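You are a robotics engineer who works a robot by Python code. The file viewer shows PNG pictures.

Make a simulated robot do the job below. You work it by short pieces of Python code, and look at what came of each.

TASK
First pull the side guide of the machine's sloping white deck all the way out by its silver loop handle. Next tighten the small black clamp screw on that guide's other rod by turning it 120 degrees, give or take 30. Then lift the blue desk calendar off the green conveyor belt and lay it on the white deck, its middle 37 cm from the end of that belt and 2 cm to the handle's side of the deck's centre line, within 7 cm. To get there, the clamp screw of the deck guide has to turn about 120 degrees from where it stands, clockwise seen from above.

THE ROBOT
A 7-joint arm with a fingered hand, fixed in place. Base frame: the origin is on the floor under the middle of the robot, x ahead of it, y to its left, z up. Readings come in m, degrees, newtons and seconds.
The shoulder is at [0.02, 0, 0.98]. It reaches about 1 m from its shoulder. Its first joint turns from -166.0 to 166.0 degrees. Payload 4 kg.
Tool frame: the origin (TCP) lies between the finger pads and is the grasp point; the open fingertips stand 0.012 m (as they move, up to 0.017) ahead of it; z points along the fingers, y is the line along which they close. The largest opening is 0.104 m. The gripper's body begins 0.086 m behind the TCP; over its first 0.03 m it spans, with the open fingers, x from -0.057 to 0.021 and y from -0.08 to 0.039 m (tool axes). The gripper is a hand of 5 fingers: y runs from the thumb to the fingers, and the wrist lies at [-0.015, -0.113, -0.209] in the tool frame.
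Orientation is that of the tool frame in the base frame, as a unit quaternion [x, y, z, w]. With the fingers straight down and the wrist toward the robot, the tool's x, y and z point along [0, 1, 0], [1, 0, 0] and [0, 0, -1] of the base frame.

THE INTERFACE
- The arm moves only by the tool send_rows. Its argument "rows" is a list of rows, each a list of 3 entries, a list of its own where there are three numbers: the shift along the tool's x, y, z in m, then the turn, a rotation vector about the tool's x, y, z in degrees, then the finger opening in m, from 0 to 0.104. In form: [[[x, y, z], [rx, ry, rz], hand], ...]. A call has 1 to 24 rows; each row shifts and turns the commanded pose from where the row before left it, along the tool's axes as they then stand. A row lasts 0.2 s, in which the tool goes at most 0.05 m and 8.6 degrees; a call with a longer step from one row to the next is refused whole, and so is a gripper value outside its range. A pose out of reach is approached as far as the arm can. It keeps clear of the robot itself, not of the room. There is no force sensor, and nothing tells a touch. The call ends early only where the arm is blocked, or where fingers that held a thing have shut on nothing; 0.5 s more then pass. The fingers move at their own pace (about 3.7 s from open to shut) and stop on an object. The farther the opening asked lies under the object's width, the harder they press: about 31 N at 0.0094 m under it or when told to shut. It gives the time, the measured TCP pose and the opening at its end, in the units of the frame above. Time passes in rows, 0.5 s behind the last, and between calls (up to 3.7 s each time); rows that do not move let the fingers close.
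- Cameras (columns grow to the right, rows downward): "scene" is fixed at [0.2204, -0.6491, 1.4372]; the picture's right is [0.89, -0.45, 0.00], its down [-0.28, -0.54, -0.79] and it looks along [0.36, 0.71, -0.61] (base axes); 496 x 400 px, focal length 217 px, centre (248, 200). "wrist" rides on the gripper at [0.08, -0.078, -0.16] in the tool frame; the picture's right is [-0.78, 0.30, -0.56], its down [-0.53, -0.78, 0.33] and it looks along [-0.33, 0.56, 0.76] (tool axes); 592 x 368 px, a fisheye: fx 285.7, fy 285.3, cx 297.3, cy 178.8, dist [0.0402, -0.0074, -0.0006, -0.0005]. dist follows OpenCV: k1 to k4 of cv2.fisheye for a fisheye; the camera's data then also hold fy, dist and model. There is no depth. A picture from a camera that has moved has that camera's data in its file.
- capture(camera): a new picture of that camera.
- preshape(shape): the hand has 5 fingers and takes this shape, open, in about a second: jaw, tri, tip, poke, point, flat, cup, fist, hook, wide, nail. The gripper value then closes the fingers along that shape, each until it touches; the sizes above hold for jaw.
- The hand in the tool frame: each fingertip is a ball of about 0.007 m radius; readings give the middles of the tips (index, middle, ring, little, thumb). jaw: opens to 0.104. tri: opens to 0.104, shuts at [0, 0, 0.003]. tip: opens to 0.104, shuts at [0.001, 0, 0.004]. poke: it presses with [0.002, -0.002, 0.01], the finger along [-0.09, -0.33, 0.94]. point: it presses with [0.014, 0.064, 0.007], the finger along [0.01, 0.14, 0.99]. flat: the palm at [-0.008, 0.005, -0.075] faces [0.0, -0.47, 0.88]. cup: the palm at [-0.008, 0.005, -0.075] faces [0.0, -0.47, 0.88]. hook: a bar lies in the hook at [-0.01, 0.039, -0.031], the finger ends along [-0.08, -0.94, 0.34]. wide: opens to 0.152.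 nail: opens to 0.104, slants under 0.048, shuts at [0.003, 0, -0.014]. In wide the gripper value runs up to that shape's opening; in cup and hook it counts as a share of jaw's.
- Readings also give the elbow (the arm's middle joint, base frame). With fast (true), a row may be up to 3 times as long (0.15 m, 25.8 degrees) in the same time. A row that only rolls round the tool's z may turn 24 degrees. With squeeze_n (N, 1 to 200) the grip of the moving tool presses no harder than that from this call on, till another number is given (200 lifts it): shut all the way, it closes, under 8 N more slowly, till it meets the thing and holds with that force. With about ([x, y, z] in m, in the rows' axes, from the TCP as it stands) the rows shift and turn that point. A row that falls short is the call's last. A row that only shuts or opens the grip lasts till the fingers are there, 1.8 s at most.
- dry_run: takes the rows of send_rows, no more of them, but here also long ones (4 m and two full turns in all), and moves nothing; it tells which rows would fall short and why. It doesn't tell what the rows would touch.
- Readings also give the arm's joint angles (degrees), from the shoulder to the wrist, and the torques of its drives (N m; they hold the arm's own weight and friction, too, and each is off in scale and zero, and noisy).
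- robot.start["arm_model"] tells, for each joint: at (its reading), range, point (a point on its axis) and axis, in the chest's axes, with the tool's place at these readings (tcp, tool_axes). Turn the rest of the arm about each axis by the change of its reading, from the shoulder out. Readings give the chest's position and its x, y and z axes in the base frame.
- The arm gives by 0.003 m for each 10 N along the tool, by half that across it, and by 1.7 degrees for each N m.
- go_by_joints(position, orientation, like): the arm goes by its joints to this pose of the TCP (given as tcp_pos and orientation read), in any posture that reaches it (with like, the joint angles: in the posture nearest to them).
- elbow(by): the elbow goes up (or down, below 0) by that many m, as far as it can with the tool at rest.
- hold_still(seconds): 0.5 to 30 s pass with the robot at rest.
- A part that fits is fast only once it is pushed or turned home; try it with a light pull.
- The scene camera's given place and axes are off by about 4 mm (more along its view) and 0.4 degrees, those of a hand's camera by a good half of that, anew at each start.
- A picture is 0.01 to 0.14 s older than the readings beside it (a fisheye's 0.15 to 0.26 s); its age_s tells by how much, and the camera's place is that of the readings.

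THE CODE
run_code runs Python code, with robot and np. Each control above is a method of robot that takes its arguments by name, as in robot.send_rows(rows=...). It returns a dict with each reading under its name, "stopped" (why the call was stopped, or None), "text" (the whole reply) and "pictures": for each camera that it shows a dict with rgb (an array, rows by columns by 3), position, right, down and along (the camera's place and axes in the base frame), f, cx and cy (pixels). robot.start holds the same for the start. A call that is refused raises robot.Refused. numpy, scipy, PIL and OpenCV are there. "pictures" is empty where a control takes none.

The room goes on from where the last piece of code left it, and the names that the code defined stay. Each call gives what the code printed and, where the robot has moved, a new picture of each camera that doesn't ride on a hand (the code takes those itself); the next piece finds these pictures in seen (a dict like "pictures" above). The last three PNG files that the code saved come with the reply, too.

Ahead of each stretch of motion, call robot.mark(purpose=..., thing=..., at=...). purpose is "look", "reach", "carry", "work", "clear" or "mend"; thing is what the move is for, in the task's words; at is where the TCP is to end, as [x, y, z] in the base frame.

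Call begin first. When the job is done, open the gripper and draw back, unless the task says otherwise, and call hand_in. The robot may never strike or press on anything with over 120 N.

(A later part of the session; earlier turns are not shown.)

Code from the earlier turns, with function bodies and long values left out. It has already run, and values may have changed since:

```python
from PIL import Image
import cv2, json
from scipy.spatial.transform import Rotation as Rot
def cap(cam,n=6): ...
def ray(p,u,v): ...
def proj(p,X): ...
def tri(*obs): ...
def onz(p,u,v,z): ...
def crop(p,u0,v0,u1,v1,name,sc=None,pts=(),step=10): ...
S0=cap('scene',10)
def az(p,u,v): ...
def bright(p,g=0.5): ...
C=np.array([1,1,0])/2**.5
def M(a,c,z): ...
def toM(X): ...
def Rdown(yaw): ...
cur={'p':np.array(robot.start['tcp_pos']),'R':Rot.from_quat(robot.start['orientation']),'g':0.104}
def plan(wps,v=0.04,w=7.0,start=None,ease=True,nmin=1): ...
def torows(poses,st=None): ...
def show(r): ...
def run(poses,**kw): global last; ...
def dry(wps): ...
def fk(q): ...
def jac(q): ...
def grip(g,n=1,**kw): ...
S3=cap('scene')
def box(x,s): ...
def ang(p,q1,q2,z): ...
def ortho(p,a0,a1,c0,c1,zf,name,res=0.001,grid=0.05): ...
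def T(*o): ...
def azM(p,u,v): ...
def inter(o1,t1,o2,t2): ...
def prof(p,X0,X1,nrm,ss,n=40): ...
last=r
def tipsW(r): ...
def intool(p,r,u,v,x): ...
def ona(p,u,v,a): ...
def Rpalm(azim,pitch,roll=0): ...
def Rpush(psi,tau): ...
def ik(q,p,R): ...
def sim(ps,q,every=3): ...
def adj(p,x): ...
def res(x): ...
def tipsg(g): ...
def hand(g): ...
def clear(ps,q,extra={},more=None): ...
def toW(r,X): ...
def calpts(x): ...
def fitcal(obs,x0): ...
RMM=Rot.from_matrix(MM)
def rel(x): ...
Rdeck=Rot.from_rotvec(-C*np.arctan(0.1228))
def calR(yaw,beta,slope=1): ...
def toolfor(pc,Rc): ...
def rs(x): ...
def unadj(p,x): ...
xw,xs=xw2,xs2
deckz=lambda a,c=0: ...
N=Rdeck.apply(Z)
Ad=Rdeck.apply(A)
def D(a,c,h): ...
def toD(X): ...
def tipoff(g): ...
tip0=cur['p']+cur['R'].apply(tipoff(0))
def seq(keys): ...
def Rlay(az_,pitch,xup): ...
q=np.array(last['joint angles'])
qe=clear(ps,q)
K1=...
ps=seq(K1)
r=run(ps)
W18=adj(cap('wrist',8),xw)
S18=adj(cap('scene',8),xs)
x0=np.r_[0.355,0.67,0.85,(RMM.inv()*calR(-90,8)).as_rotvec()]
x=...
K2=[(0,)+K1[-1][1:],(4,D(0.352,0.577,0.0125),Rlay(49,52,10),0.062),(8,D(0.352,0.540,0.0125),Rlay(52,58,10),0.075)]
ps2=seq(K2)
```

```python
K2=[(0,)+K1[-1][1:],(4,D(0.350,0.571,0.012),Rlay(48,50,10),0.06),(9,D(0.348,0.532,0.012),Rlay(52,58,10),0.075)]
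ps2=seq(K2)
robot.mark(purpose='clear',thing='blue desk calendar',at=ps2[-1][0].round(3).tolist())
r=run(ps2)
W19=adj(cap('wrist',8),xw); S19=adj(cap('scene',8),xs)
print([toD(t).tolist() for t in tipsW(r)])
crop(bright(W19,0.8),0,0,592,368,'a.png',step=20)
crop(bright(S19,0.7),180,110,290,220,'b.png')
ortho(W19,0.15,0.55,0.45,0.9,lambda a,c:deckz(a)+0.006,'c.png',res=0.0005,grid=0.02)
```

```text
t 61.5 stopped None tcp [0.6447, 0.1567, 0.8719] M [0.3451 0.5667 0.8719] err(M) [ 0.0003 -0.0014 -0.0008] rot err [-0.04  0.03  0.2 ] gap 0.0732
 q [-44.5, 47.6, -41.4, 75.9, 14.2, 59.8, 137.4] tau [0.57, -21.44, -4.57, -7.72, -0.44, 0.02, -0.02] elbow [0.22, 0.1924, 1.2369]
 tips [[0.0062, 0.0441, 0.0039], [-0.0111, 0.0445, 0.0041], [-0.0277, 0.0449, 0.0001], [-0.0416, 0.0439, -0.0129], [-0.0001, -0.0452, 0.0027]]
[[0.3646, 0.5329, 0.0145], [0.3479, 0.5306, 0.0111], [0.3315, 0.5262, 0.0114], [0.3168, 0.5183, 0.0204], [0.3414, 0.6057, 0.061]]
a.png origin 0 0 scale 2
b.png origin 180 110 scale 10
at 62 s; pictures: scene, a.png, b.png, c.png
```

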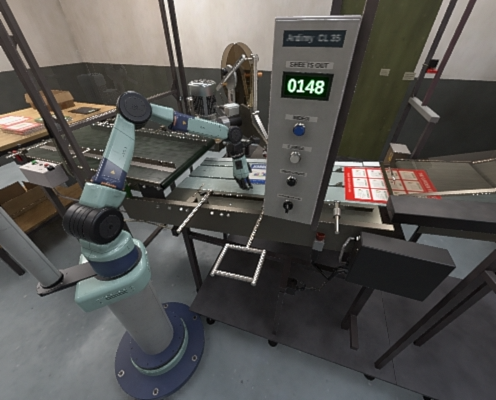

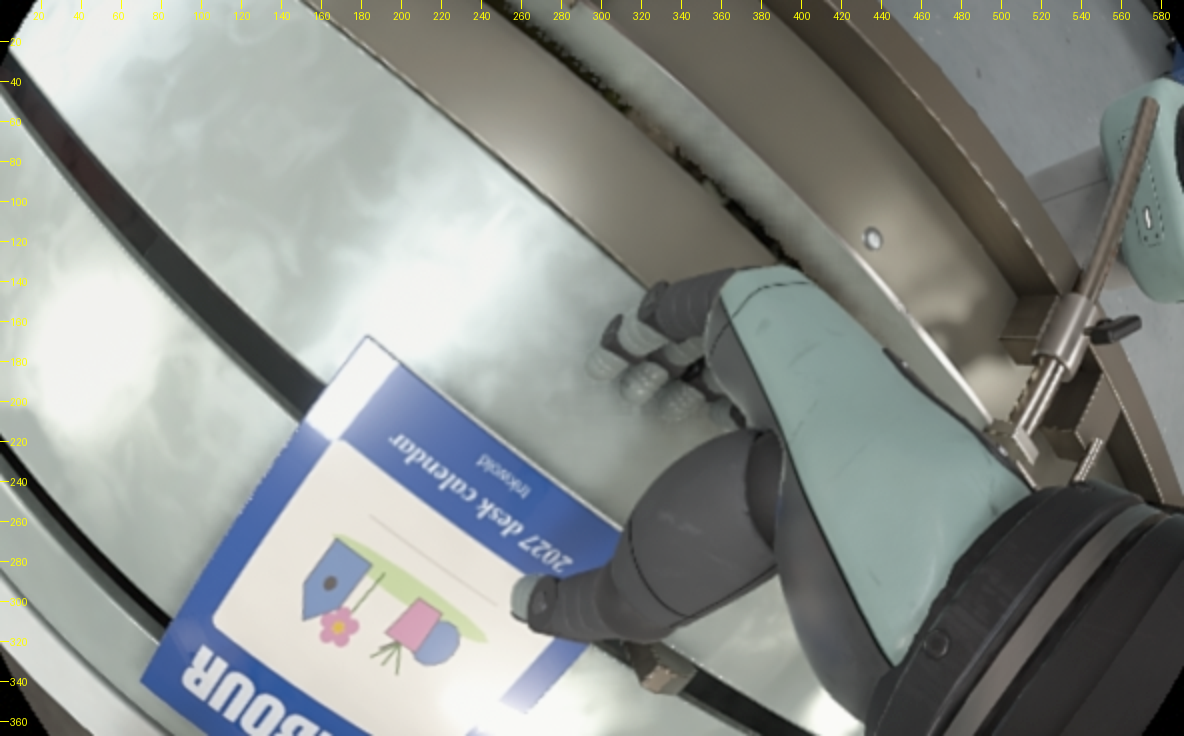

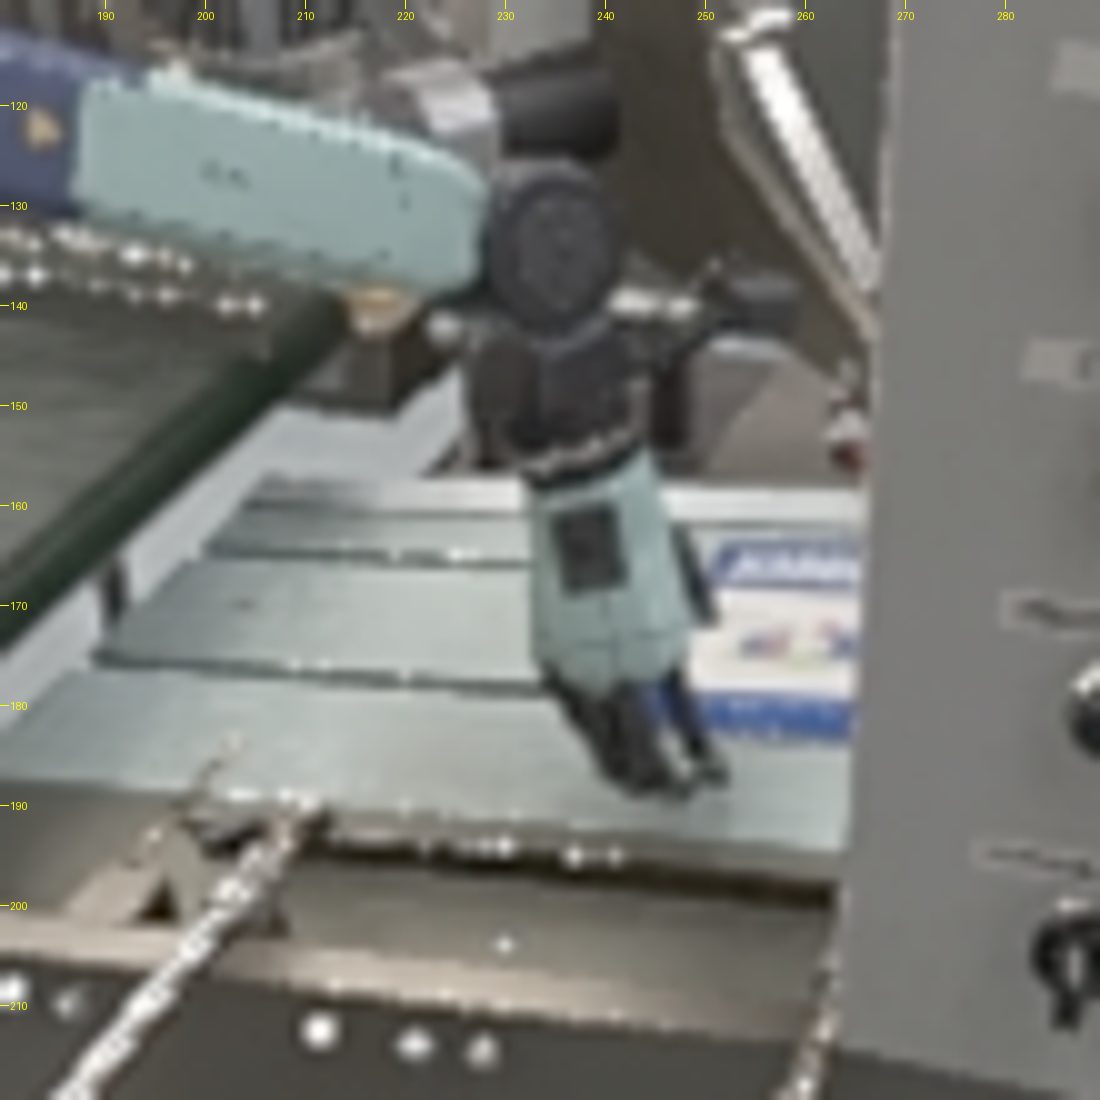

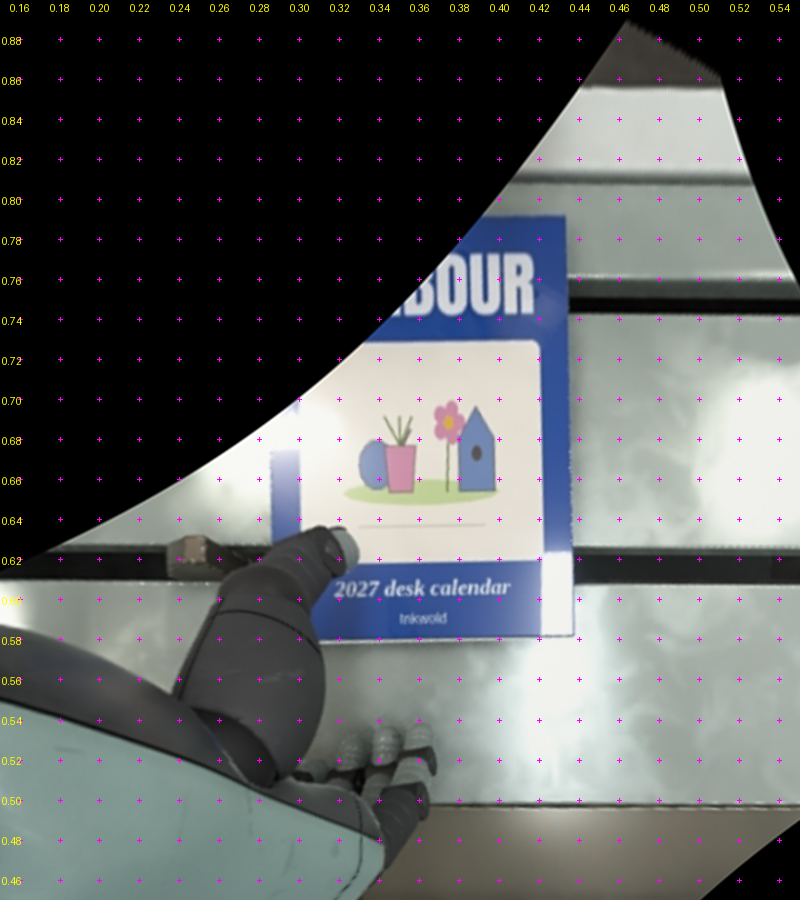

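```python
def tipoff(g):
    if g>0.104: return np.array([-0.011,0.007+g/2,0.004-(g-0.104)/0.048*0.0165])
    return np.array([-0.011,0.007+max(g,0.006)/2,0.004])
RL=Rlay(52,58,8)
K3=[(0,)+K2[-1][1:],(3,D(0.35,0.555,0.035),RL,0.092),(7,D(0.353,0.603,0.035),RL,0.114),(9,D(0.354,0.612,0.022),RL,0.122)]
ps=seq(K3); clear(ps,np.array(last['joint angles'])); d=dry(ps)
robot.mark(purpose='reach',thing='blue desk calendar (to draw it onto its exact place)',at=ps[-1][0].round(3).tolist())
if 'every row is in reach' in d['text']:
    r=run(ps); print([toD(t).tolist() for t in tipsW(r)])
    W20=adj(cap('wrist',4),xw); crop(bright(W20,0.8),0,0,592,368,'a.png',step=20)
```

```text
{'belt': (0.207, 8, 26), 'rail': (0.193, 8, 28), 'motor': (0.098, 8, 33), 'cyl': (0.036, 8, 24), 'tape': (0.052, 8, 4), 'panel': (0.171, 0, 25), 'guard': (0.265, 0, 26), 'screw': (0.102, 0, 16), 'lugn': (0.047, 8, 14), 'lugf': (0.093, 8, 4), 'guide': (0.05, 0, 15), 'deck': (0.009, 8, 1)}
every row is in reach
fingertips at the last pose, as now bent (base frame): [[0.708, 0.195, 0.865], [0.695, 0.204, 0.86], [0.68, 0.213, 0.859], [0.663, 0.219, 0.867], [0.74, 0.265, 0.909]]
t 63.9 stopped None tcp [0.7198, 0.2302, 0.888] M [0.3462 0.6718 0.888 ] err(M) [ 0.0003  0.0006 -0.0019] rot err [-0.03  0.06  0.14] gap 0.1178
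 q [-37.0, 60.3, -38.0, 45.6, 17.2, 76.8, 142.4] tau [0.38, -26.44, -3.05, -7.84, -0.32, 0.09, -0.14] elbow [0.2835, 0.1981, 1.1672]
 tips [[0.0062, 0.0641, 0.0014], [-0.011, 0.0676, -0.0019], [-0.0271, 0.0684, -0.0054], [-0.0421, 0.064, -0.0252], [-0.0003, -0.0673, -0.0041]]
[[0.3702, 0.6198, 0.0216], [0.3538, 0.6131, 0.0201], [0.3381, 0.6086, 0.0204], [0.3216, 0.5998, 0.0372], [0.3408, 0.7256, 0.0942]]
a.png origin 0 0 scale 2
at 64 s; pictures: scene, a.png
```

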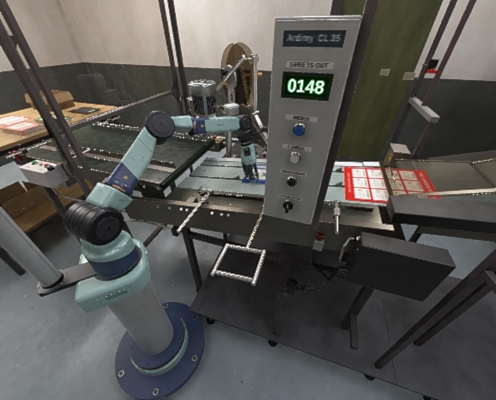

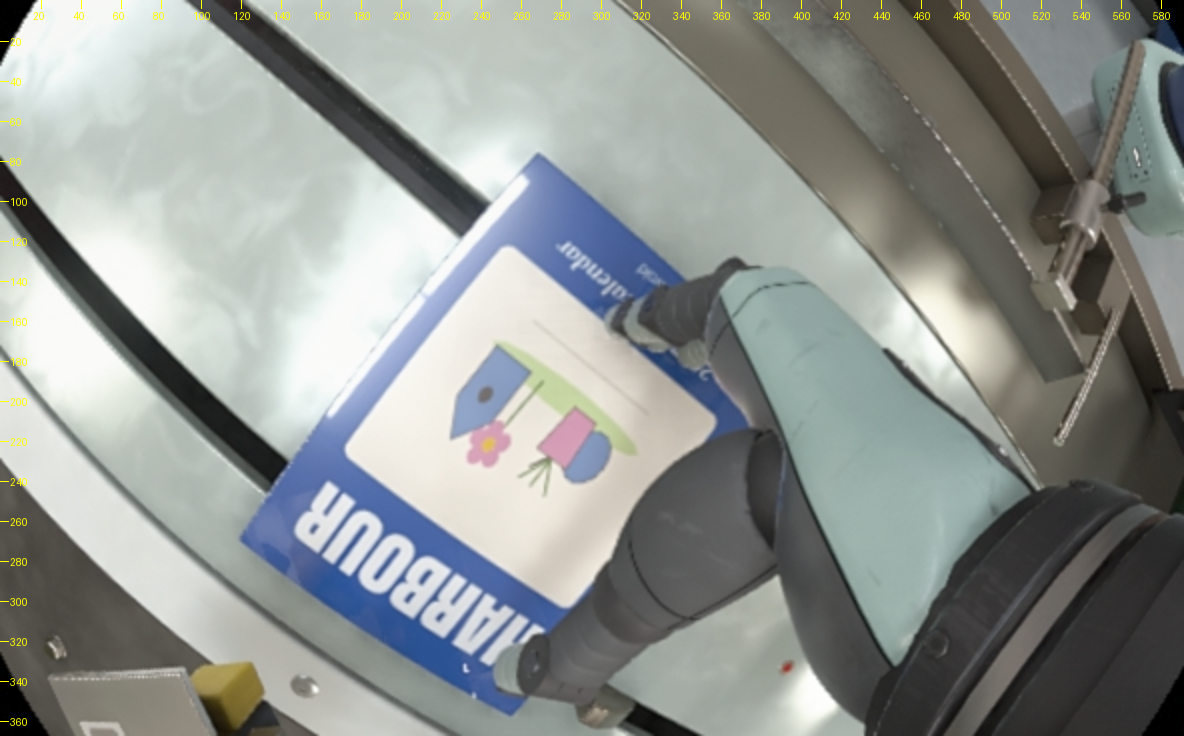

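```python
p0=cur['p']; g=cur['g']; p1=p0-N*0.0105; p2=p1-0.009*Ad-0.048*C
robot.mark(purpose='carry',thing='blue desk calendar (draw it onto its exact place)',at=p2.round(3).tolist())
ps=[(p0-N*0.006,RL,g),(p1,RL,g)]; ps+=plan([(p2,RL,g)],v=0.008,start=ps[-1])
r=run(ps); print([toD(t).tolist() for t in tipsW(r)])
W21=adj(cap('wrist',6),xw)
ortho(W21,0.15,0.55,0.45,0.9,lambda a,c:deckz(a)+0.006,'c.png',res=0.0005,grid=0.02)
```

```text
t 66.4 stopped None tcp [0.6805, 0.2014, 0.8851] M [0.3388 0.6236 0.8851] err(M) [0.0005 0.0005 0.0068] rot err [-1.27 -0.07  0.04] gap 0.122
 q [-40.9, 54.0, -39.2, 59.7, 15.5, 71.0, 140.1] tau [2.18, -13.7, -1.37, -0.66, 0.09, 0.53, 0.01] elbow [0.2523, 0.1984, 1.205]
 tips [[0.0057, 0.0677, -0.002], [-0.0114, 0.0691, -0.0013], [-0.0275, 0.0728, -0.0069], [-0.0421, 0.064, -0.0252], [-0.0003, -0.0673, -0.0041]]
[[0.3625, 0.5661, 0.0218], [0.3461, 0.5632, 0.0181], [0.3307, 0.5552, 0.0188], [0.3139, 0.5513, 0.0368], [0.3331, 0.6783, 0.091]]
at 66 s; pictures: scene, c.png
```

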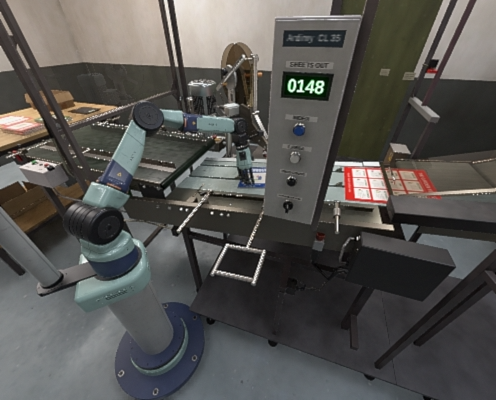

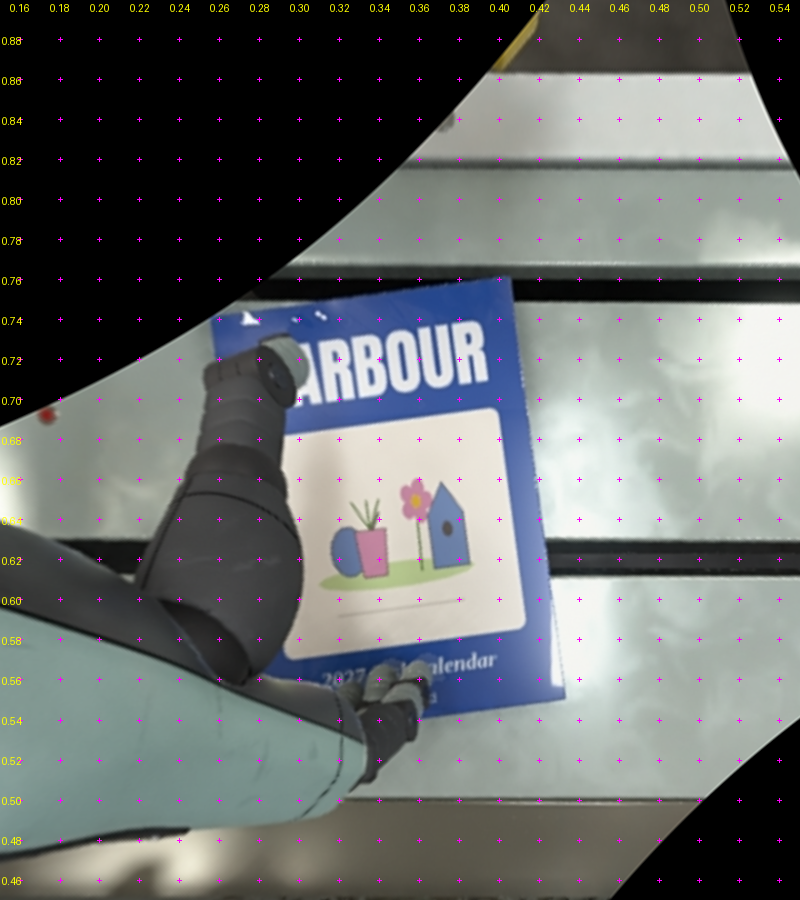

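```python
pe=M(0.29,0.56,1.03)
ps=plan([(cur['p']+N*0.03,RL,g),(pe,RL,g)],v=0.025); clear(ps[1:],np.array(last['joint angles'])); d=dry(ps)
robot.mark(purpose='clear',thing='blue desk calendar',at=pe.round(3).tolist())
if 'every row is in reach' in d['text']:
    r=run(ps)
    W22=adj(cap('wrist',8),xw); S22=adj(cap('scene',10),xs)
    crop(bright(W22,0.8),0,0,592,368,'a.png',step=20)
    ortho(W22,-0.06,0.55,0.3,0.9,lambda a,c:deckz(a)+0.006,'c.png',res=0.0006,grid=0.05)
    Image.fromarray(np.vstack([S0['rgb'][110:300,130:450],S22['rgb'][110:300,130:450]])).resize((960,1140),Image.BICUBIC).save('b.png')
```

```text
{'belt': (0.245, 0, 28), 'rail': (0.224, 0, 29), 'motor': (0.111, 2, 24), 'cyl': (0.079, 0, 24), 'tape': (0.101, 0, 4), 'panel': (0.19, 3, 6), 'guard': (0.24, 6, 26), 'screw': (0.118, 6, 3), 'lugn': (0.073, 0, 3), 'lugf': (0.125, 0, 4), 'guide': (0.088, 0, 15), 'deck': (0.036, 0, 1)}
every row is in reach
fingertips at the last pose, as now bent (base frame): [[0.577, 0.136, 0.998], [0.563, 0.146, 0.993], [0.546, 0.151, 0.991], [0.529, 0.161, 1.006], [0.628, 0.241, 1.066]]
t 68.5 stopped None tcp [0.6017, 0.1922, 1.0289] M [0.2896 0.5614 1.0289] err(M) [-0.0004  0.0014 -0.0011] rot err [0.04 0.32 0.23] gap 0.1221
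 q [-49.8, 35.4, -43.9, 68.7, 8.6, 79.1, 140.3] tau [0.02, -18.88, -3.27, -8.4, -0.46, 0.08, -0.1] elbow [0.1625, 0.1688, 1.2913]
 tips [[0.0057, 0.0677, -0.002], [-0.0112, 0.0677, -0.0022], [-0.0281, 0.0688, -0.0047], [-0.0421, 0.064, -0.0252], [-0.0003, -0.0673, -0.0041]]
a.png origin 0 0 scale 2
at 69 s; pictures: scene, a.png, c.png, b.png
```

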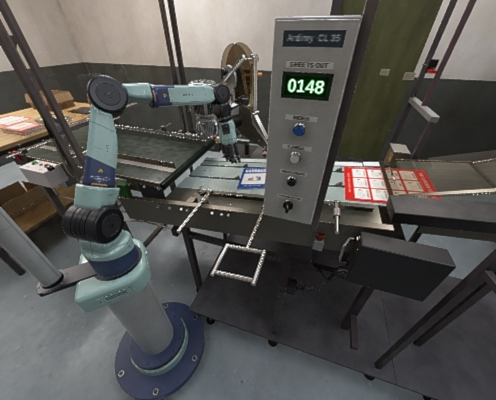

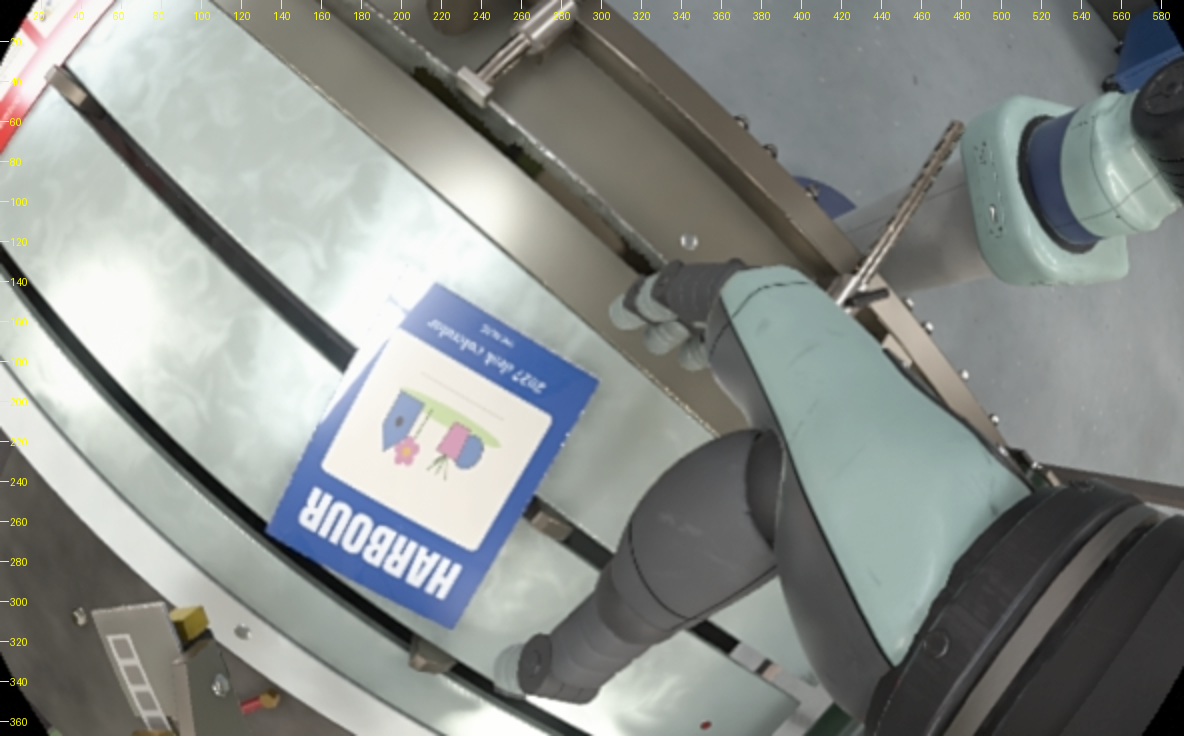

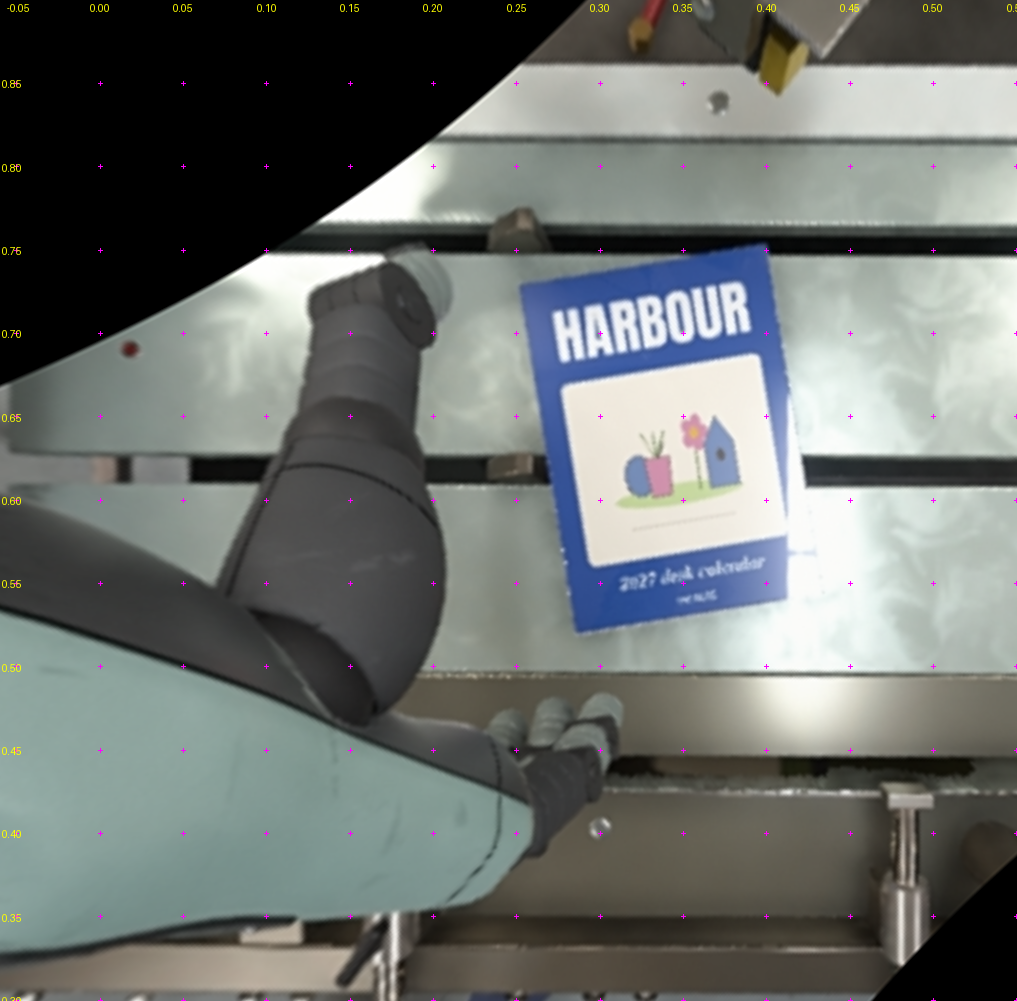

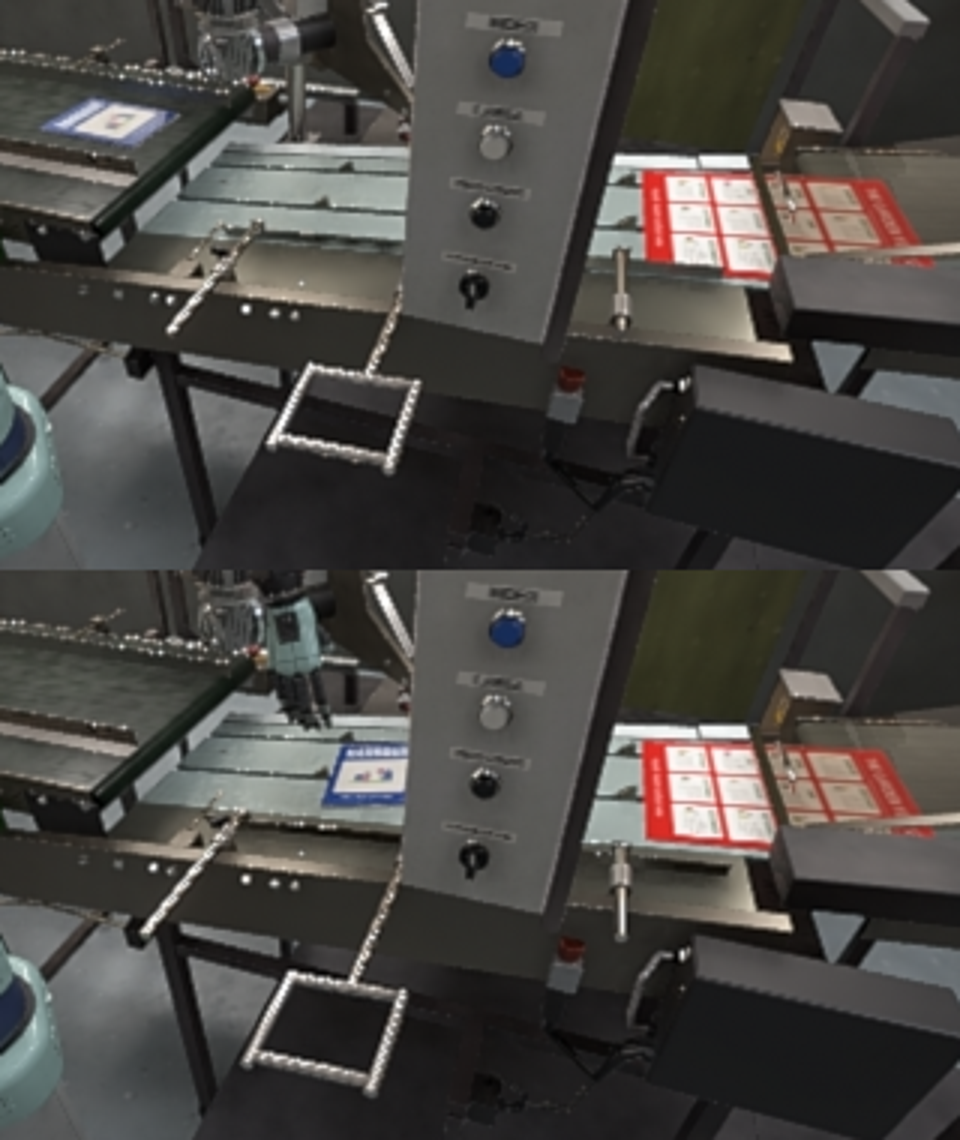

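```python
a_=S3['rgb'][243:288,249:270].mean(2).astype(np.float32); b_=S22['rgb'][243:288,249:270].mean(2).astype(np.float32)
print('handle shift since end stop (px)',cv2.phaseCorrelate(a_,b_))
x,_=fitcal([(W22,'fu',(133,265)),(W22,'nu',(226.5,314.5)),(W22,'nd',(299,190)),(W22,'house',(199.3,210.5)),(W22,'flower',(202.3,226.3)),(S22,'nd',(237,188)),(S22,'nu',(243,167.5))],np.r_[0.345,0.64,0.84,(RMM.inv()*calR(-81,0)).as_rotvec()])
print('from belt end',x[0]+0.018,'to handle side of centre',(0.497+0.818)/2-x[1])
ortho(W19,0.14,0.24,0.32,0.42,lambda a,c:0.89+0*a,'c.png',res=0.0002,grid=0.02)
```

```text
handle shift since end stop (px) ((0.034175042309332326, 0.6456362776453908), 0.9736853433979882)
centre [0.3419 0.637  0.8387] rot [  4.2  -5.3 -80.2] res [ 0.4  0.6 -0.2  0.3  0.2  0.2 -0.3 -0.  -0.1 -0.9 -0.6  0.1  0.4  0.6]
{'nu': [0.2508, 0.7279, 0.8285], 'fu': [0.3978, 0.7531, 0.8444], 'nd': [0.2859, 0.5209, 0.8329], 'fd': [0.4329, 0.5461, 0.8489], 'wfd': [0.4123, 0.5816, 0.8465], 'wnd': [0.2937, 0.5612, 0.8336], 'wfu': [0.394, 0.6895, 0.8442], 'wnu': [0.2754, 0.6692, 0.8313], 'house': [0.3722, 0.6278, 0.842], 'flower': [0.3565, 0.641, 0.8402]}
tool [[-0.0703, -0.0474, 0.2494], [0.0777, -0.0418, 0.2734], [-0.0592, 0.1311, 0.1393], [0.0888, 0.1367, 0.1632], [0.0724, 0.1034, 0.1811], [-0.0469, 0.0989, 0.1618], [0.0667, 0.0104, 0.2385], [-0.0527, 0.0058, 0.2192], [0.0381, 0.0578, 0.2034], [0.0242, 0.0439, 0.2095]]
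from belt end 0.3598729933178455 to handle side of centre 0.020519376190379912
at 69 s; pictures: c.png
```

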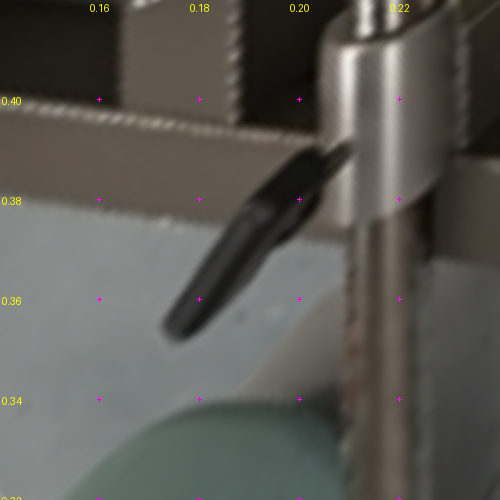

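Request:
hand_in()

```text
Handed in.
```

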